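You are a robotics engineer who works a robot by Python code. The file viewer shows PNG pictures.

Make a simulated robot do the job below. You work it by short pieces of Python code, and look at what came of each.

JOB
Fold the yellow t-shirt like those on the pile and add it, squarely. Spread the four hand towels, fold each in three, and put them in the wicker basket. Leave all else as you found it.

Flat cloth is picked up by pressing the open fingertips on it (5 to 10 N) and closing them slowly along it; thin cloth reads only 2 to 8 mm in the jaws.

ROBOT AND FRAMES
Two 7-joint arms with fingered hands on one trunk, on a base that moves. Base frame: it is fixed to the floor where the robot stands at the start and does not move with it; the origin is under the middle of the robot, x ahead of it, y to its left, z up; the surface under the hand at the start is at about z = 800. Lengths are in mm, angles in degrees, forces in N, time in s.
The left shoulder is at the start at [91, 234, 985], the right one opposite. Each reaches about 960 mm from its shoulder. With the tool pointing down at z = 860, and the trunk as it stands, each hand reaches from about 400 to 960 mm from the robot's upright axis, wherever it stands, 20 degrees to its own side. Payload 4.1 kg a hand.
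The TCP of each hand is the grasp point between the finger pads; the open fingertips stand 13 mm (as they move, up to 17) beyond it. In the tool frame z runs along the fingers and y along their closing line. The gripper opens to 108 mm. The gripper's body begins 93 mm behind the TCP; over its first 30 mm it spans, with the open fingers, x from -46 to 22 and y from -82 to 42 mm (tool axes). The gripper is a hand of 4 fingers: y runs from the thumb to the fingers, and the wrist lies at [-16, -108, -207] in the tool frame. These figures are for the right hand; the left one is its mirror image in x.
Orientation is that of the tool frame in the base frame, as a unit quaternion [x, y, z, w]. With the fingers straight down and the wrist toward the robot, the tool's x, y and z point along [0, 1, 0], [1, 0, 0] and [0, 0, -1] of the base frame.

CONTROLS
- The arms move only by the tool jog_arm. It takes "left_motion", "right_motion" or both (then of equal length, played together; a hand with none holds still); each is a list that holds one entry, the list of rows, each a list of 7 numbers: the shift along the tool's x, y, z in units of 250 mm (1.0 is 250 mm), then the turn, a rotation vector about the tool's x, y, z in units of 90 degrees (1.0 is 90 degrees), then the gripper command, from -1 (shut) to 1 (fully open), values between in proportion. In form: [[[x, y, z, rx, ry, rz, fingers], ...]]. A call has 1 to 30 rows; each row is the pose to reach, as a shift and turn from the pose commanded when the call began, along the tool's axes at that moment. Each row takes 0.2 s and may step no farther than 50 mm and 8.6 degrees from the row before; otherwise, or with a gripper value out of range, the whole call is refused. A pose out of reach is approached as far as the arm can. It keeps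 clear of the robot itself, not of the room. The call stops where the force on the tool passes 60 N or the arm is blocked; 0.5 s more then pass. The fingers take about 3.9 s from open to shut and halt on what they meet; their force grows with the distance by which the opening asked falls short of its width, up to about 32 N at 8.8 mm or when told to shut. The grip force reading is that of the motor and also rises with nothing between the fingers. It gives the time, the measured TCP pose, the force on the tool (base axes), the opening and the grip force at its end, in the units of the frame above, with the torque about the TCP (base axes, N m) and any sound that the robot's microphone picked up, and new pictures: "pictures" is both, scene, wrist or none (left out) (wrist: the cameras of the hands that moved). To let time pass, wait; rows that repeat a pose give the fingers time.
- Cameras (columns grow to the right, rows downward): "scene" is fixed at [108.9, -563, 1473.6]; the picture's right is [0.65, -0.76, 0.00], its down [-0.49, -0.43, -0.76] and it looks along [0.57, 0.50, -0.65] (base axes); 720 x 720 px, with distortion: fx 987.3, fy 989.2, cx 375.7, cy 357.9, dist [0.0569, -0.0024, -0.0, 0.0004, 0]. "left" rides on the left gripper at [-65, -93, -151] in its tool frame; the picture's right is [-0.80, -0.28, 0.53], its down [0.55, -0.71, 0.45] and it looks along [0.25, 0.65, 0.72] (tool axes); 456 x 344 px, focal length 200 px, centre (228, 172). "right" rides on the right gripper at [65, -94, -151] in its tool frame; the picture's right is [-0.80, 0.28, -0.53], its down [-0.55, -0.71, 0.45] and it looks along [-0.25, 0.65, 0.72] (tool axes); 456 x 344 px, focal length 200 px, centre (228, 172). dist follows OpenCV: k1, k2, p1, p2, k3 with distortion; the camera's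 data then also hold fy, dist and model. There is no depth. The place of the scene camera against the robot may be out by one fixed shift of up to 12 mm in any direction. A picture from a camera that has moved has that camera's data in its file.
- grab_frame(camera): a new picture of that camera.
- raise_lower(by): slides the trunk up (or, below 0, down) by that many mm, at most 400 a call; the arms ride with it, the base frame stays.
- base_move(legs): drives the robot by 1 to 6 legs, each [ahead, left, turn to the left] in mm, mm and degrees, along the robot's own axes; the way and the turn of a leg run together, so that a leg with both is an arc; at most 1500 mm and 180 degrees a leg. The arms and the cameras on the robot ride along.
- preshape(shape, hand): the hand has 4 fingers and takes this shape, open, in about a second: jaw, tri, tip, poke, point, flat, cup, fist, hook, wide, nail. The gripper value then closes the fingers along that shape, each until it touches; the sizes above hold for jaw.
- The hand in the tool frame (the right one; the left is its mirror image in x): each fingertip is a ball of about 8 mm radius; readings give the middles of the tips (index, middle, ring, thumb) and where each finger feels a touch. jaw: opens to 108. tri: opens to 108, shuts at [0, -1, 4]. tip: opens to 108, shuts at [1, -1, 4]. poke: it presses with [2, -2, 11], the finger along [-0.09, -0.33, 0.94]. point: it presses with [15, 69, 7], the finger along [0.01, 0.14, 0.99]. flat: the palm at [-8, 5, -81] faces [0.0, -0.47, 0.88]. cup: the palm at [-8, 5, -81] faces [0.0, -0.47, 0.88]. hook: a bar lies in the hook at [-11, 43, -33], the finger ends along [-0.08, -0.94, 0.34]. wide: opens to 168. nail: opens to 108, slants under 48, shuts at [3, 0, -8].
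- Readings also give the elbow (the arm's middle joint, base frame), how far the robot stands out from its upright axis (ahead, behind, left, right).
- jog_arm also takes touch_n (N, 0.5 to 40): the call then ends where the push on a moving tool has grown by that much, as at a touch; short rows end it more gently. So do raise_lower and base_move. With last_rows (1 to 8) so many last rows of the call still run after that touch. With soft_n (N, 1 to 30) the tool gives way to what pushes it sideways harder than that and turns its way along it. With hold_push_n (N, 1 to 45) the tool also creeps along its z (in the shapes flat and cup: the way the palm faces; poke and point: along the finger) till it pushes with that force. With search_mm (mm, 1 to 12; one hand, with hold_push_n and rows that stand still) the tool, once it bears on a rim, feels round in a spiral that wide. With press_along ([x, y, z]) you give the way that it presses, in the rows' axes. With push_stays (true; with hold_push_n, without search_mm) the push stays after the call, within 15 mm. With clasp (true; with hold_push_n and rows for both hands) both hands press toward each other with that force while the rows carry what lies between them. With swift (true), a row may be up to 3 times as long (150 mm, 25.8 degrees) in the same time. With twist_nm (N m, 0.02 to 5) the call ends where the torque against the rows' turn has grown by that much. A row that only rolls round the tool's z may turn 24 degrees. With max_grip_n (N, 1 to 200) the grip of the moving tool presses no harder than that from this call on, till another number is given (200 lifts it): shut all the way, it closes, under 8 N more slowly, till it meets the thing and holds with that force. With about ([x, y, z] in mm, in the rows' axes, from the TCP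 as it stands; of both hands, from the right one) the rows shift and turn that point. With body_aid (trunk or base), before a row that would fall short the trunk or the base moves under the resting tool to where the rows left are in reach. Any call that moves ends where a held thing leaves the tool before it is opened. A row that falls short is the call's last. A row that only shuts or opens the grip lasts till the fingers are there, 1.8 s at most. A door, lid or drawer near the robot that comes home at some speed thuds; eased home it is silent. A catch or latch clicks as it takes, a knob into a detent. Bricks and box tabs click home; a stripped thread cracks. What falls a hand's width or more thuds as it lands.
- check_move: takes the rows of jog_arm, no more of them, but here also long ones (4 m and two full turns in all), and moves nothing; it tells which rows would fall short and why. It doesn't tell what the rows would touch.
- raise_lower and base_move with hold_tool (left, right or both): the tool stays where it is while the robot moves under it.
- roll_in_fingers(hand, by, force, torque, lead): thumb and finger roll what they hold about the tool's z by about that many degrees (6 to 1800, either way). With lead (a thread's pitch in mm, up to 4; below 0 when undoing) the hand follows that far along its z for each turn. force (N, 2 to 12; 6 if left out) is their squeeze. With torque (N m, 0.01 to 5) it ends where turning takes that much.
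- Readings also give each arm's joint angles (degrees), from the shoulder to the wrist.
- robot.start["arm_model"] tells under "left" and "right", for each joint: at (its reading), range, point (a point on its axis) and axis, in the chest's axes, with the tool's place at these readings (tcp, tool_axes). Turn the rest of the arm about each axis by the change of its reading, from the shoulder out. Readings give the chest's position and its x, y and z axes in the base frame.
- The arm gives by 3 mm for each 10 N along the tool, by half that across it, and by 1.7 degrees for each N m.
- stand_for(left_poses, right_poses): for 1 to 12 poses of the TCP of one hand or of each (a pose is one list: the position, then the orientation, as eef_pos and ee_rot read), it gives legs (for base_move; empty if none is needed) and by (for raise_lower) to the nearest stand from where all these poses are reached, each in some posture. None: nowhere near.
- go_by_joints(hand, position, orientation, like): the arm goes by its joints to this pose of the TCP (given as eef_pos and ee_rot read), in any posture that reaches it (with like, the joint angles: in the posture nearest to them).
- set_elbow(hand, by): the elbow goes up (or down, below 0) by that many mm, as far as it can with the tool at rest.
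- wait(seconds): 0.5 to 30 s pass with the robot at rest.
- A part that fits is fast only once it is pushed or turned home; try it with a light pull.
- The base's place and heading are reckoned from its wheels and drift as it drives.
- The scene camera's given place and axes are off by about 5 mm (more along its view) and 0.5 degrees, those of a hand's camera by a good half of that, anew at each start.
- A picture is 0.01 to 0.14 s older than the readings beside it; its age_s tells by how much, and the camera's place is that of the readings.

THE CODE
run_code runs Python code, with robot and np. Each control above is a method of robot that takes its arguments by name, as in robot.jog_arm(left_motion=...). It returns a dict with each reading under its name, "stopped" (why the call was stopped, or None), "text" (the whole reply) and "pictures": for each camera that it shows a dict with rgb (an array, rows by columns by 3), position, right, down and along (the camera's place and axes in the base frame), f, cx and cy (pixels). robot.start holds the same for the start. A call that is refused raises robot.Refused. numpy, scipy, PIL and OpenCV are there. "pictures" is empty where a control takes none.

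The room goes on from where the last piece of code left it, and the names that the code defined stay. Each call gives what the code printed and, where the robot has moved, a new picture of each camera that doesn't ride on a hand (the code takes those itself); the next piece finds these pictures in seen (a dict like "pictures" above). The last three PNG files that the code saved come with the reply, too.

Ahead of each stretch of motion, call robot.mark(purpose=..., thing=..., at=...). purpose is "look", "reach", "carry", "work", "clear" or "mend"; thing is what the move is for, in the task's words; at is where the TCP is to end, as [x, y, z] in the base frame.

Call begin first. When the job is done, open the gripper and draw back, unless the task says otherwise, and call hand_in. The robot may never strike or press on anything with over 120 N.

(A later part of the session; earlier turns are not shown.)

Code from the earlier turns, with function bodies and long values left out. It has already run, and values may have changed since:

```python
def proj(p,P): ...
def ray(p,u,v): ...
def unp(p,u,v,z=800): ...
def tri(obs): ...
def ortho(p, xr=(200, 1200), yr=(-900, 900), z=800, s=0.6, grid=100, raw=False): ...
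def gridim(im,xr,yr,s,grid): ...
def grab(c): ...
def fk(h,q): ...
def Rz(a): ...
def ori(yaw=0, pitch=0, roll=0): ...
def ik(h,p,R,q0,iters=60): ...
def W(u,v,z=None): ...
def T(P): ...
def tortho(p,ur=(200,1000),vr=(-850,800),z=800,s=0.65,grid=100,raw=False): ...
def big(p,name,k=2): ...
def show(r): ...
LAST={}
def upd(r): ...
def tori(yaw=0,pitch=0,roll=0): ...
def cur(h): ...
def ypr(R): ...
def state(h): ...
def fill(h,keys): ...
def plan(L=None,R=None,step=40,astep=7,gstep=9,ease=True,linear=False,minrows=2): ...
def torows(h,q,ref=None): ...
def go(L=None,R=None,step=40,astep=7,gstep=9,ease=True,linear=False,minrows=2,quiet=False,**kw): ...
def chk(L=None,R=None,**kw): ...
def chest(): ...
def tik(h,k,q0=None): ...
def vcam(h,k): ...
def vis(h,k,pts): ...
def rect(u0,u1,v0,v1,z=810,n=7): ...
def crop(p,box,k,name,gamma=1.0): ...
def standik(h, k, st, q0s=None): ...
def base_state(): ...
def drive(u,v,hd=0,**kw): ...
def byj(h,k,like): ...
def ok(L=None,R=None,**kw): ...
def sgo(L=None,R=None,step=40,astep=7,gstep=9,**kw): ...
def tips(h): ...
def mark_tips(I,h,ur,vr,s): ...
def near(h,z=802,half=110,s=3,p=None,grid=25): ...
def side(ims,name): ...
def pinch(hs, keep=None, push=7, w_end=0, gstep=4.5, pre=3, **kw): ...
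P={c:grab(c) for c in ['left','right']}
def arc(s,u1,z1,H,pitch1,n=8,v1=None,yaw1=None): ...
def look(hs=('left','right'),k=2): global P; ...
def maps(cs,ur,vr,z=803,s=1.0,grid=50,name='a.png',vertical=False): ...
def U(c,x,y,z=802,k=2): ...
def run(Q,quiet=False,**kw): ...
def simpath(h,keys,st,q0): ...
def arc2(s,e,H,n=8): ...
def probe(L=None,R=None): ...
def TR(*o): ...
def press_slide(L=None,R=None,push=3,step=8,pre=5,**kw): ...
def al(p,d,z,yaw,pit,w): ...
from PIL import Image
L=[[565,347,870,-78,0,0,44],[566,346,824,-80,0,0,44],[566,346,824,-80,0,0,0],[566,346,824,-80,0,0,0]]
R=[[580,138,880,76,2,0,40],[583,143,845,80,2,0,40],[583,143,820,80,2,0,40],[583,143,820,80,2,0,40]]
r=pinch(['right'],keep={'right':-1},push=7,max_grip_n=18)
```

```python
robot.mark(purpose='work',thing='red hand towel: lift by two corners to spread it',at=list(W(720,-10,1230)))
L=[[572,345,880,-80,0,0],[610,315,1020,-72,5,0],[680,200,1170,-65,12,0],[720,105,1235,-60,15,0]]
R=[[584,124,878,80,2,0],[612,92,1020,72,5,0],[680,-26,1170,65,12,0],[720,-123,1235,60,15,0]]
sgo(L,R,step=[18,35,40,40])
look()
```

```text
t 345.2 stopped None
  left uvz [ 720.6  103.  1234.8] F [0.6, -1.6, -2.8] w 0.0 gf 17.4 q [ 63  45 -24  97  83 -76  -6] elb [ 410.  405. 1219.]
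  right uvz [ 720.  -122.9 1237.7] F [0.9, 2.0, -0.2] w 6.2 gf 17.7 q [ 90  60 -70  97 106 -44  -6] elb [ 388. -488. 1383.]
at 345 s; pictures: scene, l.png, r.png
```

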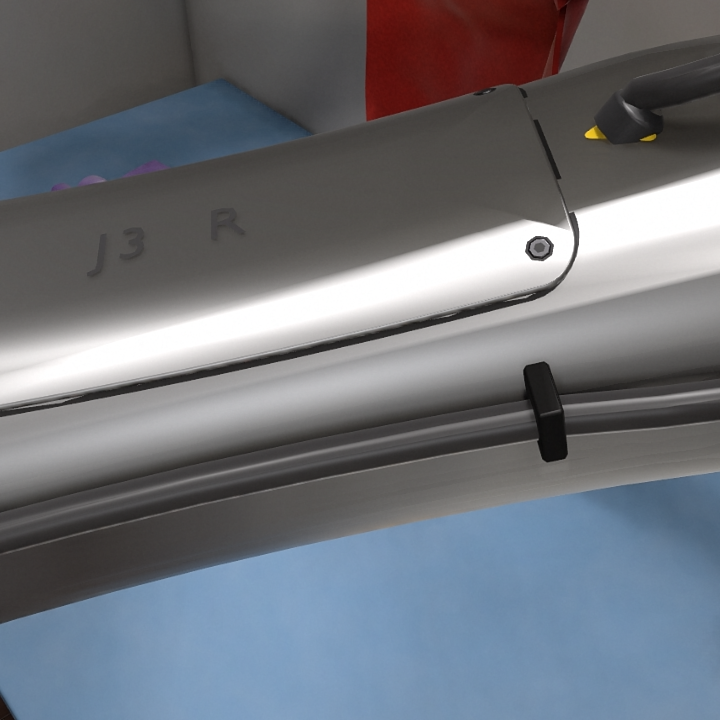

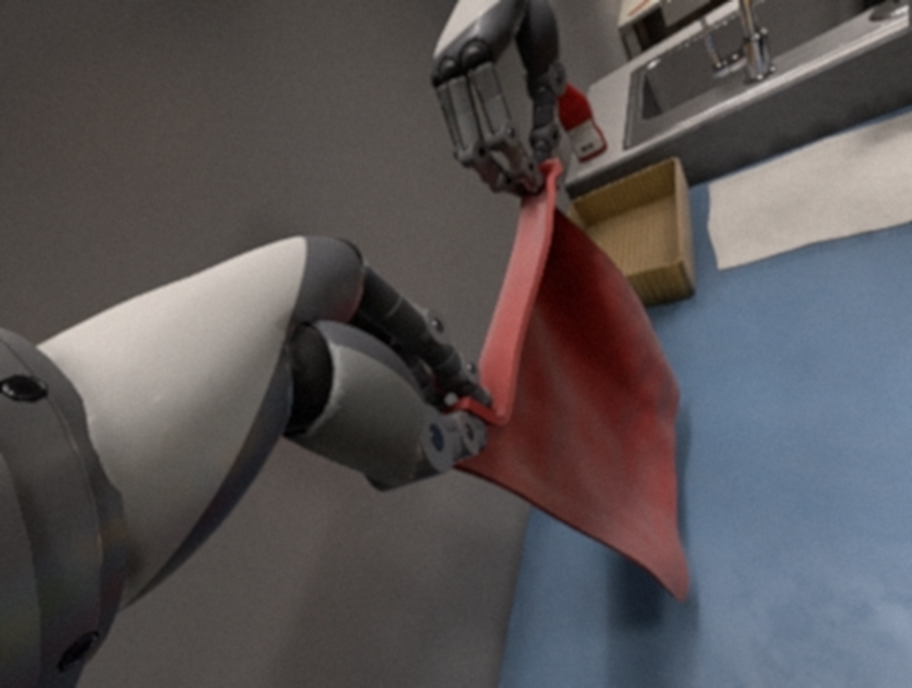

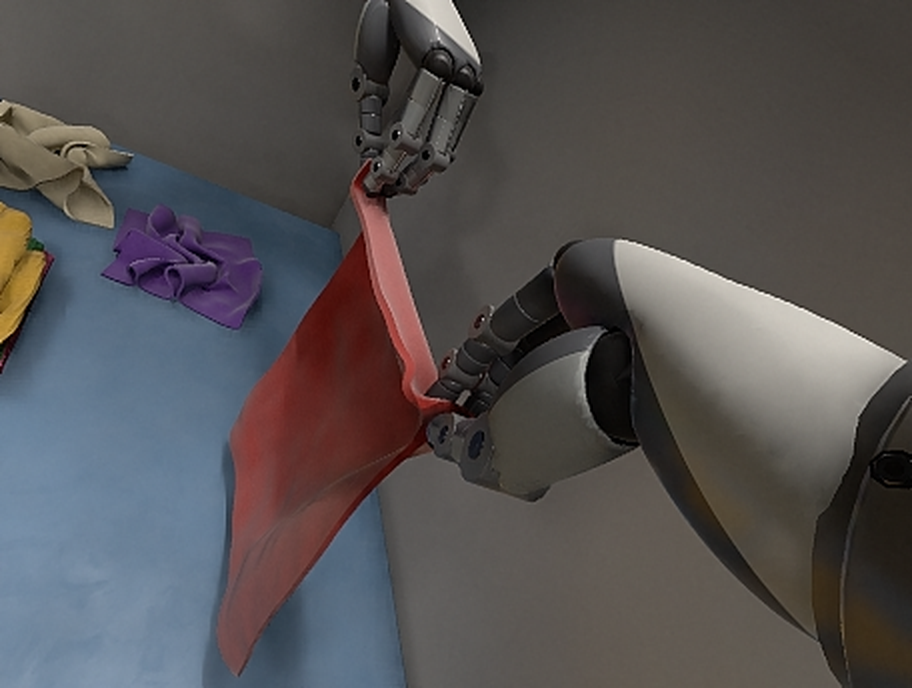

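```python
print(TR(('left',684,598),('right',230,437)),TR(('left',680,395),('right',240,675)))
HANG_RED=dict(P)
L=[[790,15,1230,-55,15,0],[810,-20,1205,-50,15,0],[740,-30,1140,-50,15,0],[560,-30,970,-50,12,0],[440,-30,855,-50,8,0],[405,-30,826,-50,5,0]]
R=[[790,-213,1230,55,15,0],[810,-248,1205,50,15,0],[740,-258,1140,50,15,0],[560,-258,970,50,12,0],[440,-258,855,50,8,0],[405,-258,826,50,5,0]]
print(ok(L,R))
```

```text
(array([721.,  82., 850.]), array([4.2, 4.2])) (array([ 730., -166.,  847.]), array([9.3, 9.3]))
True
at 348 s; pictures: scene
```

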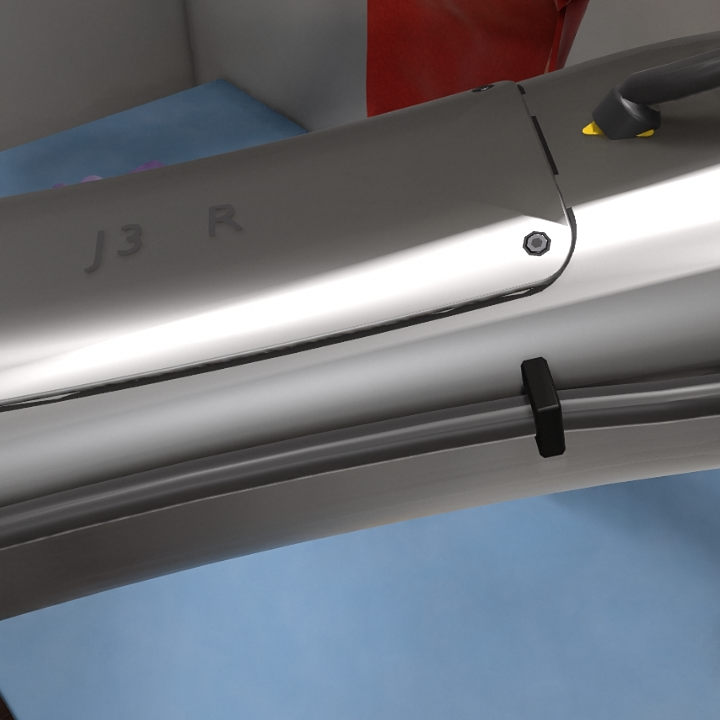

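```python
robot.mark(purpose='work',thing='red hand towel: lay it out flat',at=list(W(405,-145,826)))
L=[[800,10,1232,-60,15,0],[835,-25,1212,-60,15,0],[790,-30,1172,-60,15,0],[580,-30,985,-60,12,0],[450,-30,860,-60,8,0],[405,-30,826,-62,4,0]]
R=[[800,-218,1232,60,15,0],[835,-253,1212,60,15,0],[790,-258,1172,60,15,0],[580,-258,985,60,12,0],[450,-258,860,60,8,0],[405,-258,826,62,4,0]]
sgo(L,R,step=[35,22,25,35,30,18])
look()
maps(['left','right'],(330,880),(-350,60),s=1.5)
```

```text
t 354.2 stopped None
  left uvz [405.  -32.  825.7] F [1.1, -3.8, 0.4] w 0.0 gf 18.0 q [ 15  30 -60 127  20 -66  12] elb [192. 372. 954.]
  right uvz [ 404.1 -256.5  825.5] F [1.4, 3.8, 0.5] w 5.9 gf 18.2 q [ 22  74 -72 130  32 -26  17] elb [ 173. -620. 1169.]
at 354 s; pictures: scene, l.png, r.png, a.png
```

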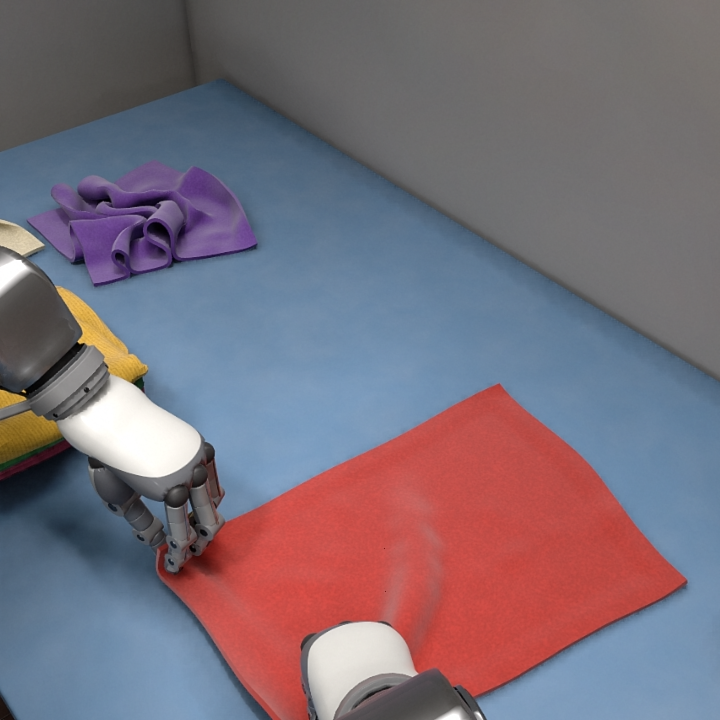

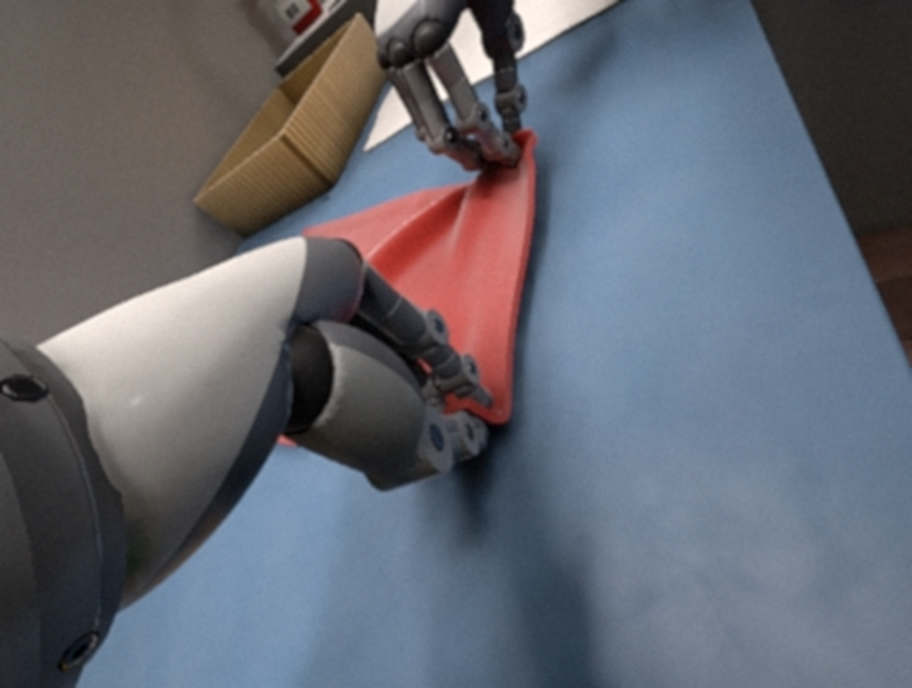

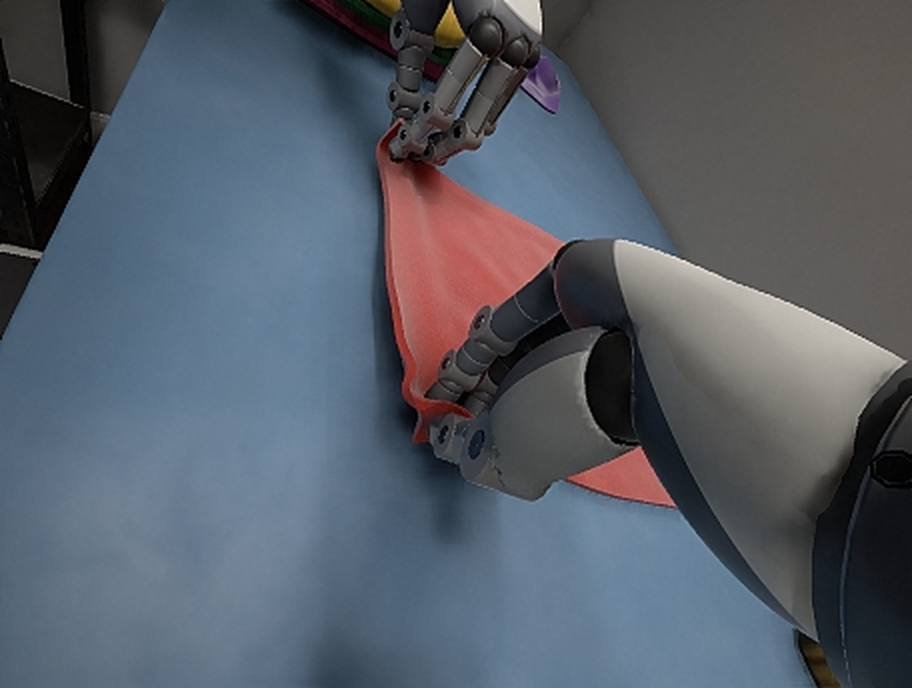

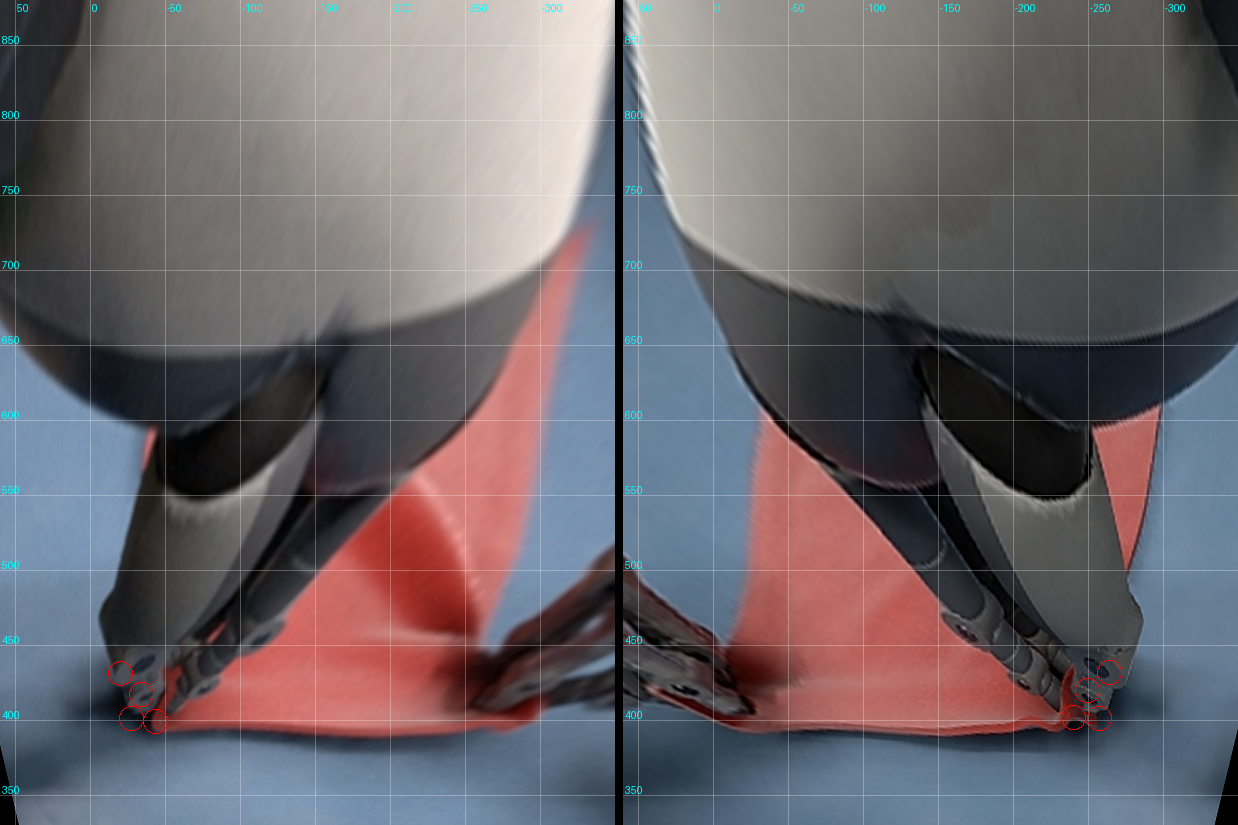

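```python
robot.mark(purpose='clear',thing='red hand towel: let go, smoothing the corners',at=list(W(560,-150,950)))
def dvec(yaw): return np.array([np.cos(np.radians(yaw)),np.sin(np.radians(yaw))])
def off(k,d,z=None,w=None,yaw=None,pitch=None):
    k=np.array(k,float).copy(); k[:2]+=dvec(k[3])*d
    if z is not None: k[2]=z
    if w is not None: k[6]=w
    if yaw is not None: k[3]=yaw
    if pitch is not None: k[4]=pitch
    return list(k)
sl,sr=state('left'),state('right')
L=[off(sl,-16,822,36),off(sl,-42,822,40),off(sl,-50,860,40),[560,-35,960,-15,-5,0,40]]
R=[off(sr,-18,822,36),off(sr,-55,822,40),off(sr,-62,860,40),[560,-285,960,15,-5,0,40]]
sgo(L,R,step=[15,15,25,40],gstep=6)
look()
maps(['scene','left','right'],(330,880),(-380,40),s=1.3)
```

```text
t 361.1 stopped None
  left uvz [561.3 -31.4 960. ] F [-0.7, -0.8, 1.0] w 38.6 gf 0.0 q [  36   14  -46  116   16 -103   49] elb [328. 255. 995.]
  right uvz [ 560.5 -283.9  960.7] F [-0.5, -0.9, -0.1] w 39.8 gf 0.1 q [ 42  69 -60 129  41 -65  60] elb [ 264. -591. 1199.]
at 361 s; pictures: scene, l.png, r.png, a.png
```

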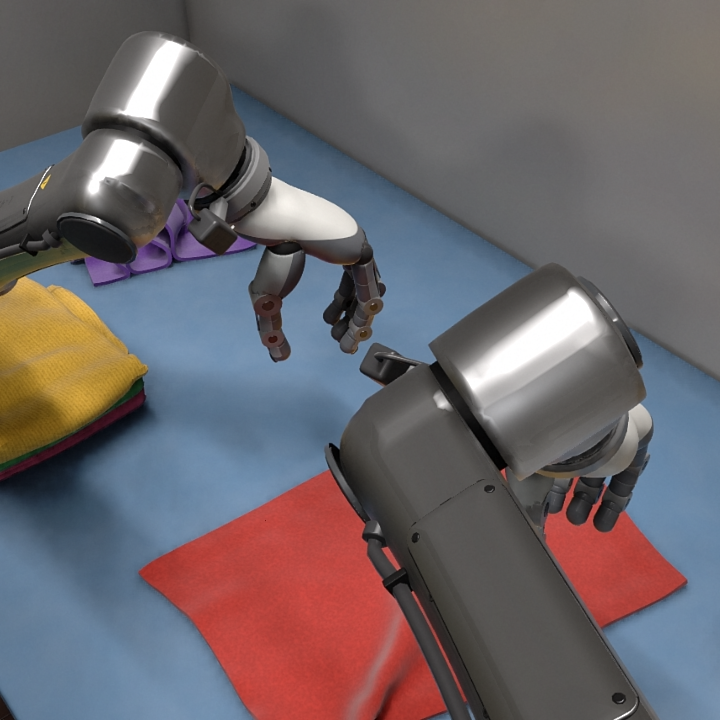

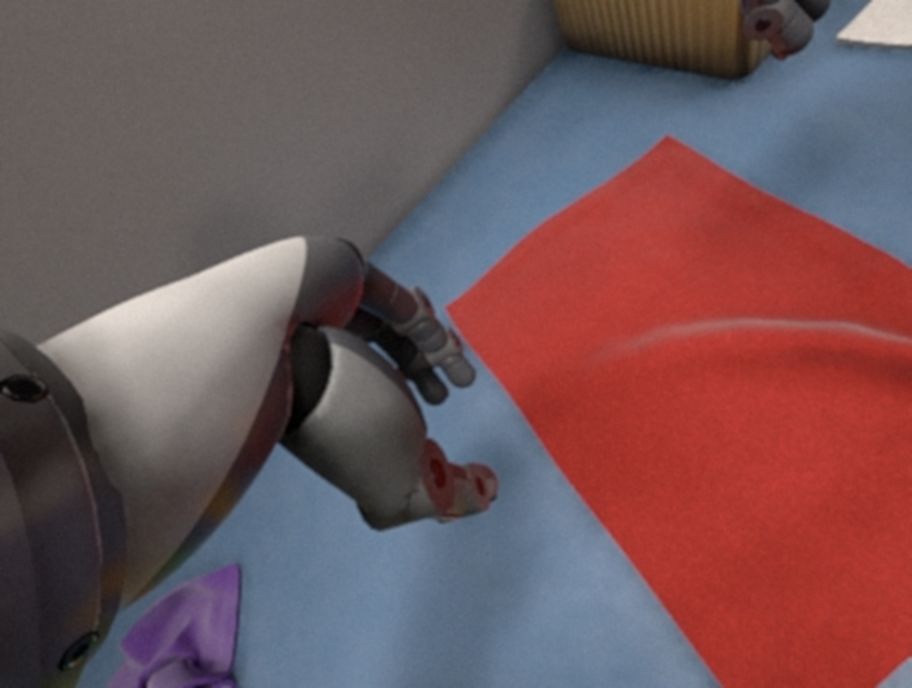

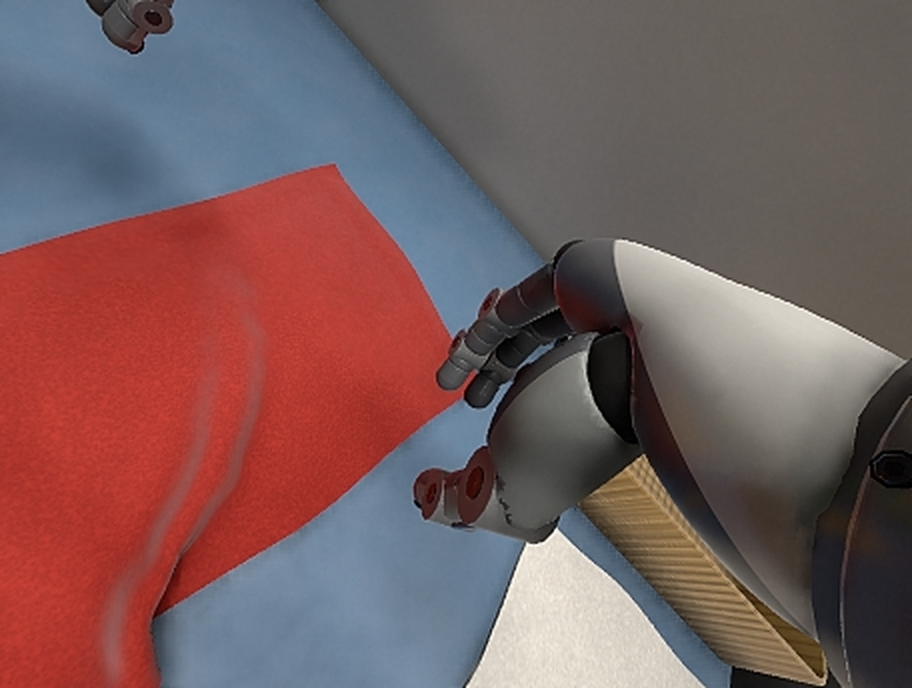

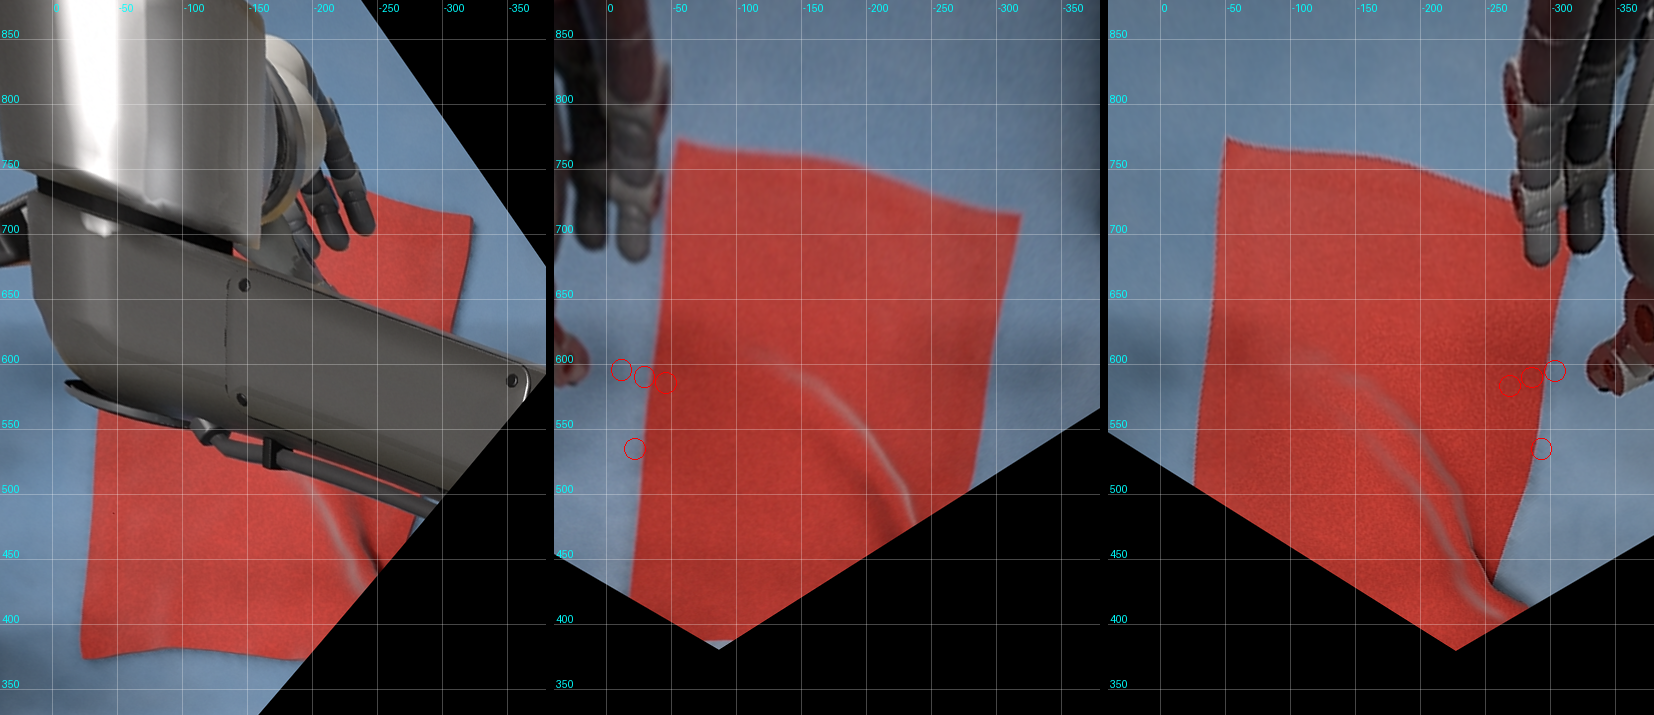

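```python
robot.mark(purpose='work',thing='red hand towel: smooth the ridge out from the far corners',at=list(W(735,-185,815)))
L=[[725,-70,865,-6,1,0,38],[739,-74,819,-4,2,0,38]]
R=[[680,-292,865,-4,1,0,38],[690,-293,819,-8,2,0,38]]
sgo(L,R,step=[40,18])
r=press_slide([[752,-75,819,-4,2,0,38]],[[742,-301,819,-4,2,0,38]],push=4,step=9,pre=3)
look()
maps(['scene','left','right'],(330,880),(-380,40),s=1.3)
```

```text
t 364.1 stopped None
  left uvz [737.8 -74.  819.6] F [-0.7, -1.5, 0.6] w 37.2 gf 0.1 q [ 48   6 -56  64   9 -64  62] elb [ 373.  184. 1037.]
  right uvz [ 689.8 -294.3  819.3] F [-0.7, -0.5, 1.1] w 39.2 gf 0.0 q [ 38  46 -62  93  18 -60  74] elb [ 305. -499. 1082.]
t 366.6 stopped None
  left uvz [752.4 -74.9 815.3] F [-1.1, -0.2, 3.0] w 38.9 gf 7.5 q [ 50   5 -56  58  11 -60  60] elb [ 380.  172. 1046.]
  right uvz [ 742.  -301.   816.4] F [-2.7, 1.6, 4.8] w 39.2 gf 0.0 q [ 43  43 -62  82  24 -52  66] elb [ 335. -475. 1091.]
at 367 s; pictures: scene, l.png, r.png, a.png
```

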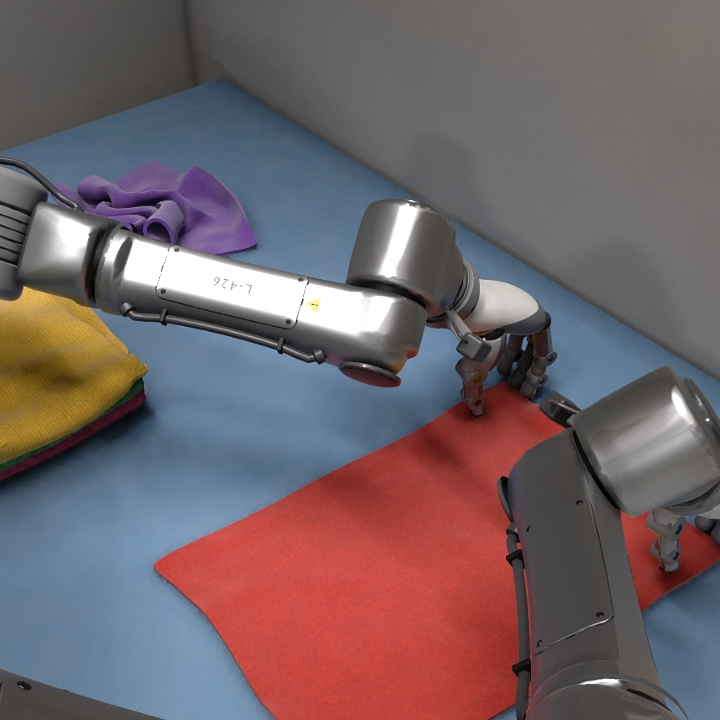

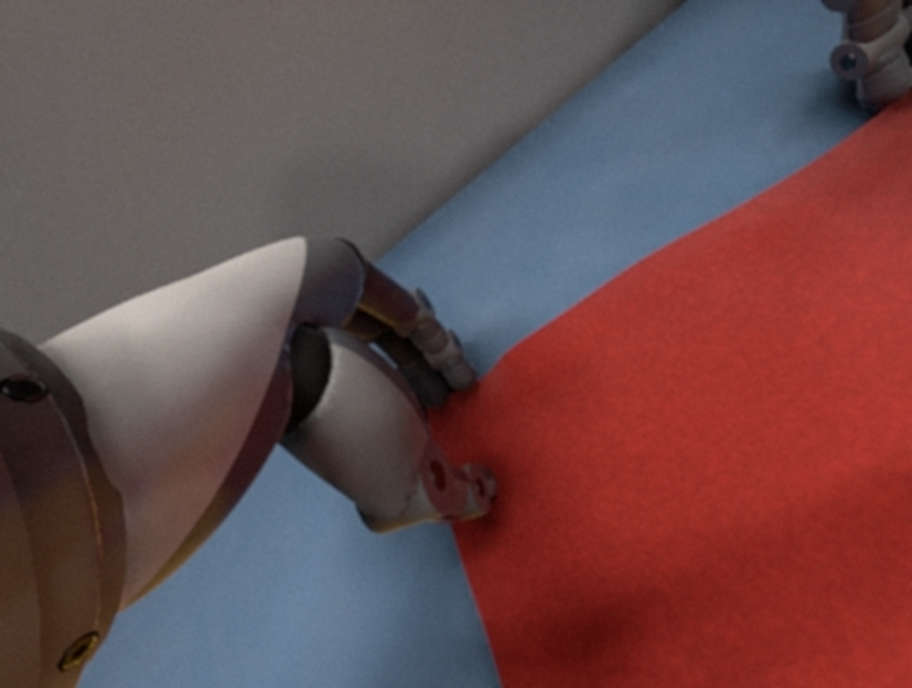

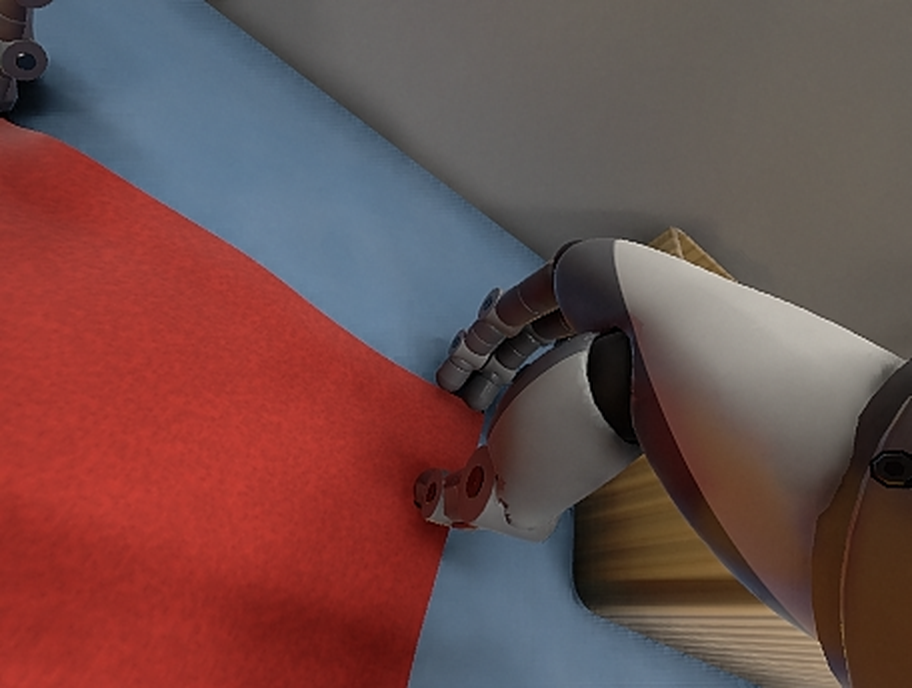

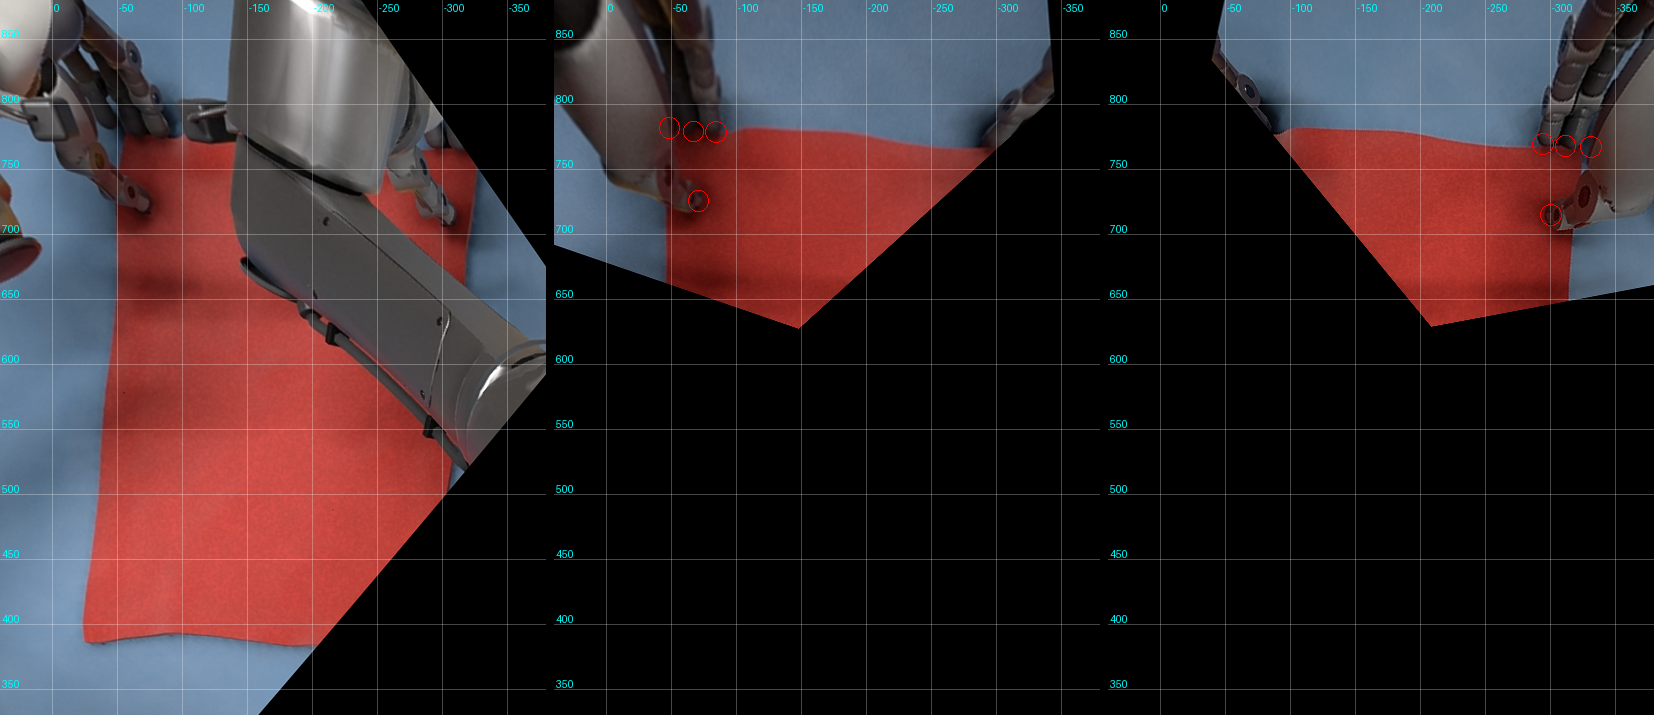

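```python
robot.mark(purpose='work',thing='red hand towel: fold the far third over',at=list(W(583,-178,830)))
r=pinch(['left','right'],keep={'left':-1,'right':-1},push=7,pre=2,max_grip_n=18)
look(); Image.open('l.png').crop((330,280,650,580)).save('a.png'); side([Image.open('a.png'),Image.open('r.png').crop((280,280,600,580))],'a.png')
print(state('left').round(),state('right').round())
```

```text
t 369.8 stopped None
  left uvz [736.8 -73.9 813.6] F [1.9, -1.4, 7.7] w 10.4 gf 18.4 q [ 47   6 -56  62   8 -62  62] elb [ 370.  182. 1034.]
  right uvz [ 726.1 -298.4  817. ] F [1.7, -0.1, 7.6] w 10.9 gf 18.0 q [ 41  44 -62  85  21 -53  68] elb [ 323. -484. 1086.]
['left_fingertips: [[-8.1, 11.5, 3.8], [8.7, 11.9, 2.4], [28.4, 7.9, 0.2], [-1.8, -4.5, -0.2]]', 'right_fingertips: [[8.0, 13.1, 4.0], [-10.3, 13.2, 3.2], [-27.2, 9.5, -0.2], [2.5, -4.8, 0.7]]']
[737. -74. 814.  -4.   2.  -0.   0.] [ 726. -298.  817.   -4.    3.   -0.    0.]
at 370 s; pictures: scene, l.png, r.png, a.png
```

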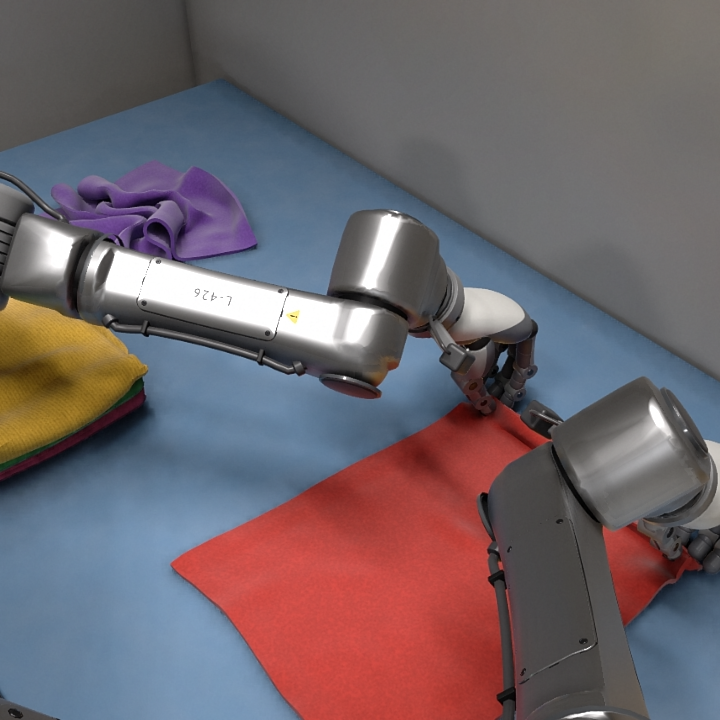

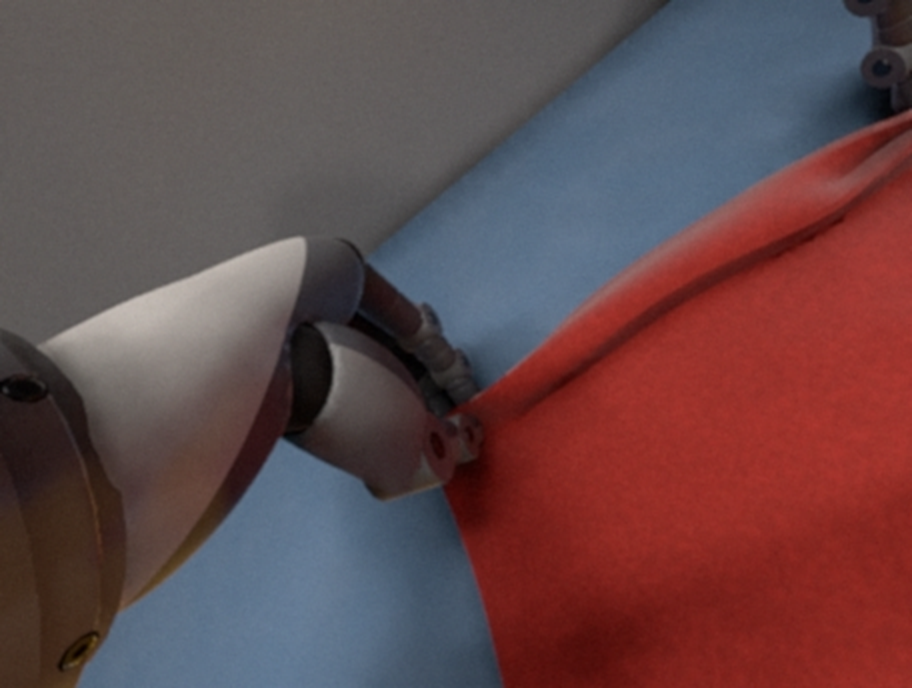

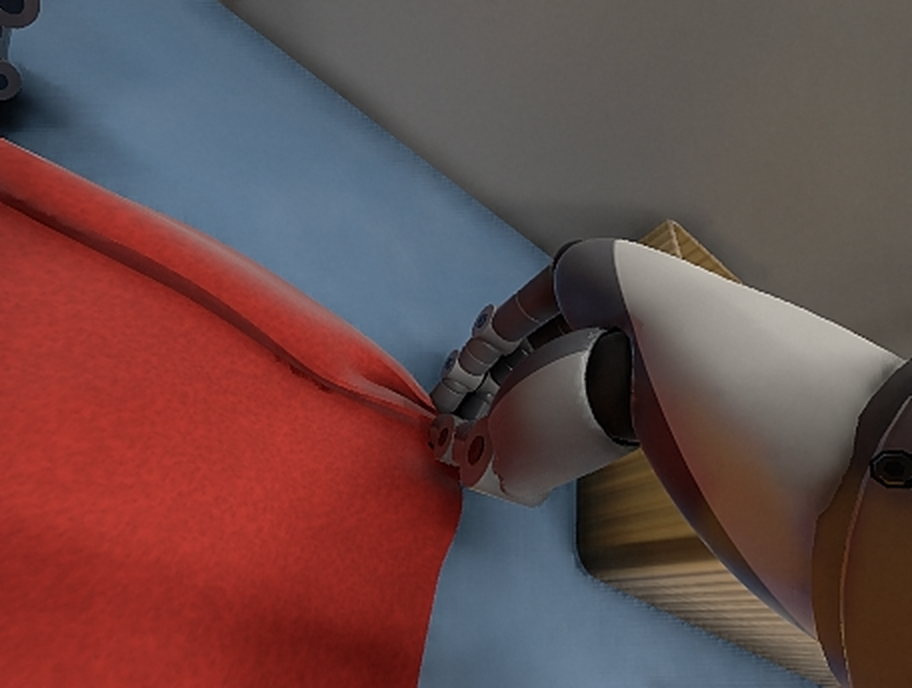

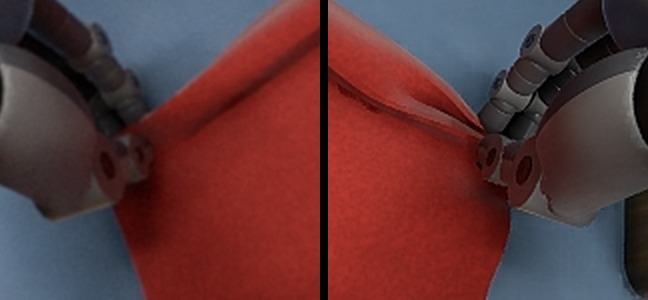

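```python
sl,sr=state('left'),state('right')
L=arc2(sl,[596,-64,831,-4,16,0],48); R=arc2(sr,[584,-289,831,-4,16,0],48)
sgo(L,R,step=20)
look()
maps(['scene','left','right'],(330,780),(-380,40),s=1.3,z=808)
```

```text
t 371.0 stopped stopped in row 4 (right hand): the held thing left the tool; the commanded pose is now the measured one
  left uvz [713.1 -71.4 852.9] F [0.0, -1.4, -0.8] w 10.1 gf 18.1 q [ 44   9 -55  76   4 -70  63] elb [ 359.  208. 1021.]
  right uvz [ 702.4 -297.9  855.1] F [0.4, 0.7, 0.6] w 0.0 gf 11.4 q [ 38  48 -59  96  17 -58  71] elb [ 303. -510. 1092.]
at 371 s; pictures: scene, l.png, r.png, a.png
```

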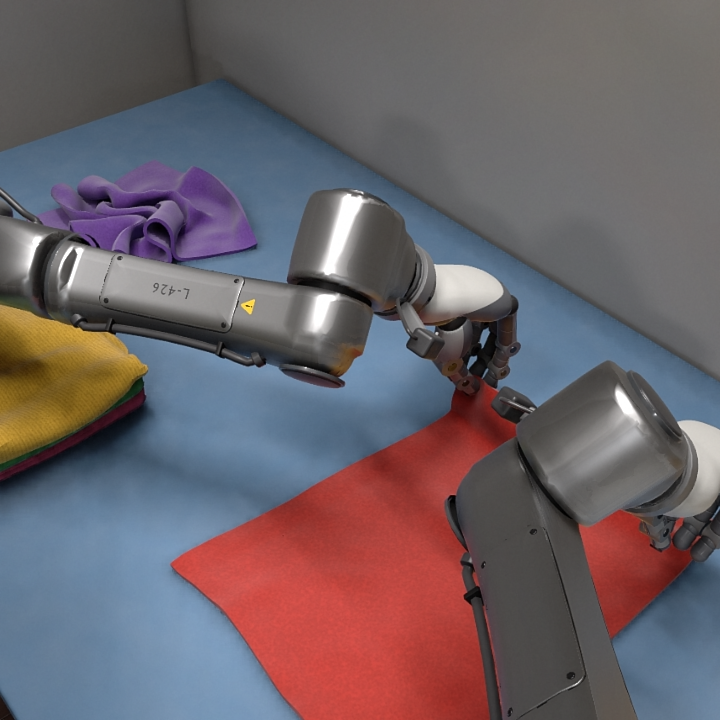

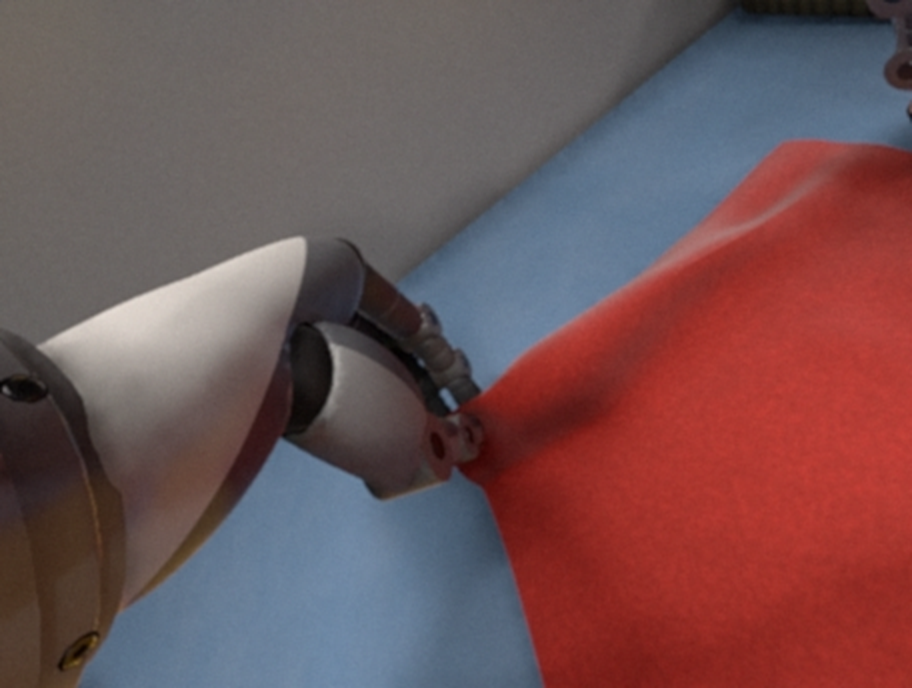

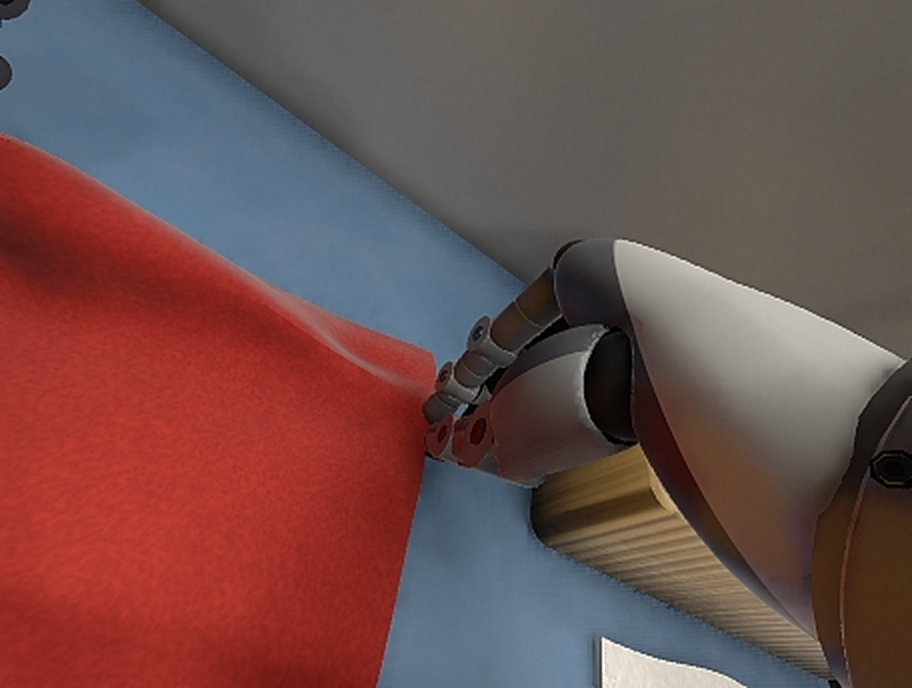

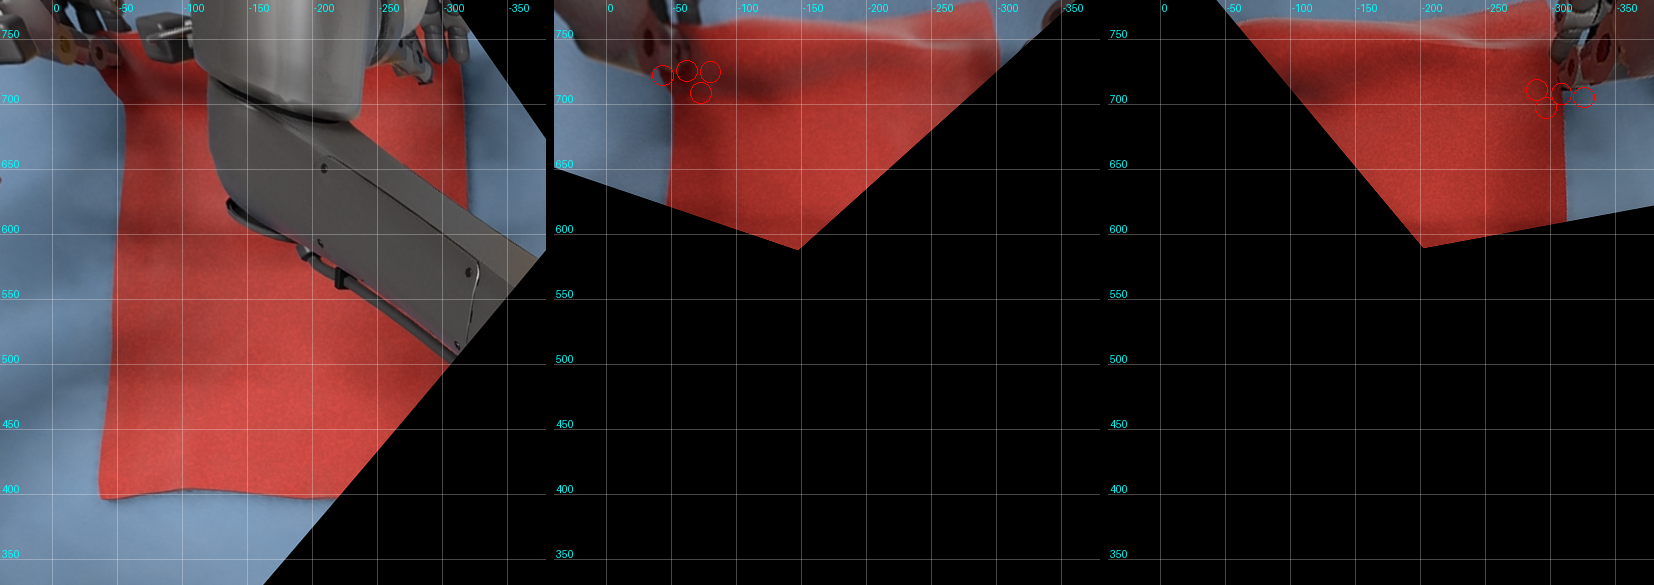

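```python
print(TR(('left',782,142),('right',434,353)), U('left',782,142), U('right',434,353))
maps(['left','right'],(620,840),(-380,-140),s=3,z=803,grid=25)
print(LAST['left_fingertips'],LAST['right_fingertips'])
```

```text
(array([ 793., -302.,  796.]), array([1.1, 1.1])) [ 785. -296.  802.] [ 788. -300.  802.]
[[-8.1, 11.5, 3.8], [9.7, 11.3, 2.4], [28.0, 6.8, -0.1], [-1.8, -4.5, -0.2]] [[8.8, 7.3, 5.1], [-10.5, 5.6, 4.7], [-28.2, 4.8, 0.0], [0.6, -6.2, 4.4]]
at 371 s; pictures: a.png
```

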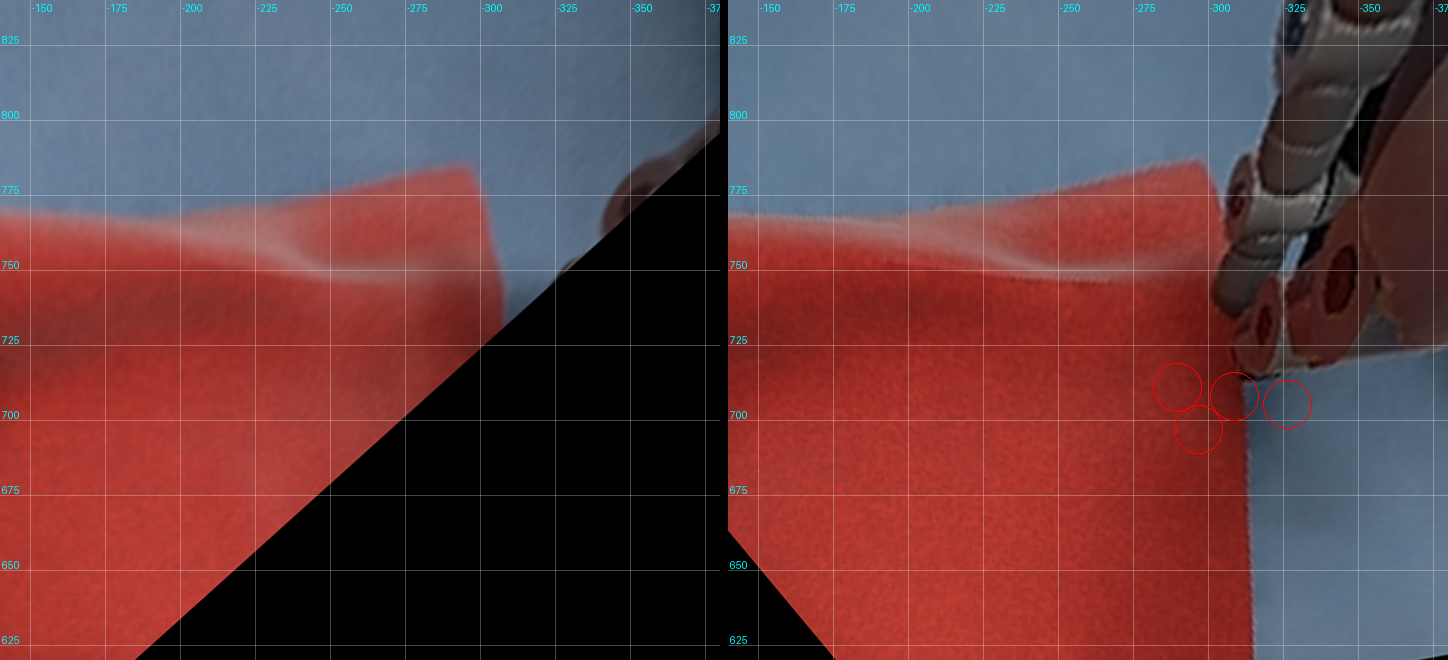

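```python
robot.mark(purpose='mend',thing='red hand towel: pinch the slipped far corner again',at=list(W(748,-279,815)))
sgo(None,[[742,-281,848,6,2,0,44],[748,-279,820,8,2,0,44]],step=[25,15])
r=pinch(['right'],keep={'right':0},push=7,pre=3,max_grip_n=18)
look(['right'])
```

```text
t 373.2 stopped None
  left uvz [712.5 -71.8 853.4] F [0.1, 0.5, -0.7] w 10.1 gf 17.6 q [ 44   9 -55  76   4 -70  63] elb [ 359.  208. 1021.]
  right uvz [ 748.1 -279.   820.2] F [0.1, 1.1, 2.2] w 44.2 gf 0.0 q [ 45  43 -64  81  30 -45  53] elb [ 342. -475. 1100.]
t 379.3 stopped None
  left uvz [712.3 -71.7 853.7] F [0.2, 1.0, -0.6] w 10.1 gf 17.8 q [ 44   9 -55  76   4 -70  63] elb [ 359.  207. 1021.]
  right uvz [ 748.3 -279.   814.4] F [0.5, 1.4, 5.4] w 11.5 gf 18.0 q [ 44  43 -64  80  30 -44  53] elb [ 341. -472. 1096.]
['left_fingertips: [[-8.1, 11.5, 3.8], [9.7, 11.3, 2.4], [28.0, 6.8, -0.1], [-1.8, -4.5, -0.2]]', 'right_fingertips: [[8.6, 12.9, 3.5], [-9.8, 13.5, 3.2], [-28.0, 9.3, -0.2], [2.5, -6.0, 0.8]]']
at 379 s; pictures: scene, r.png
```

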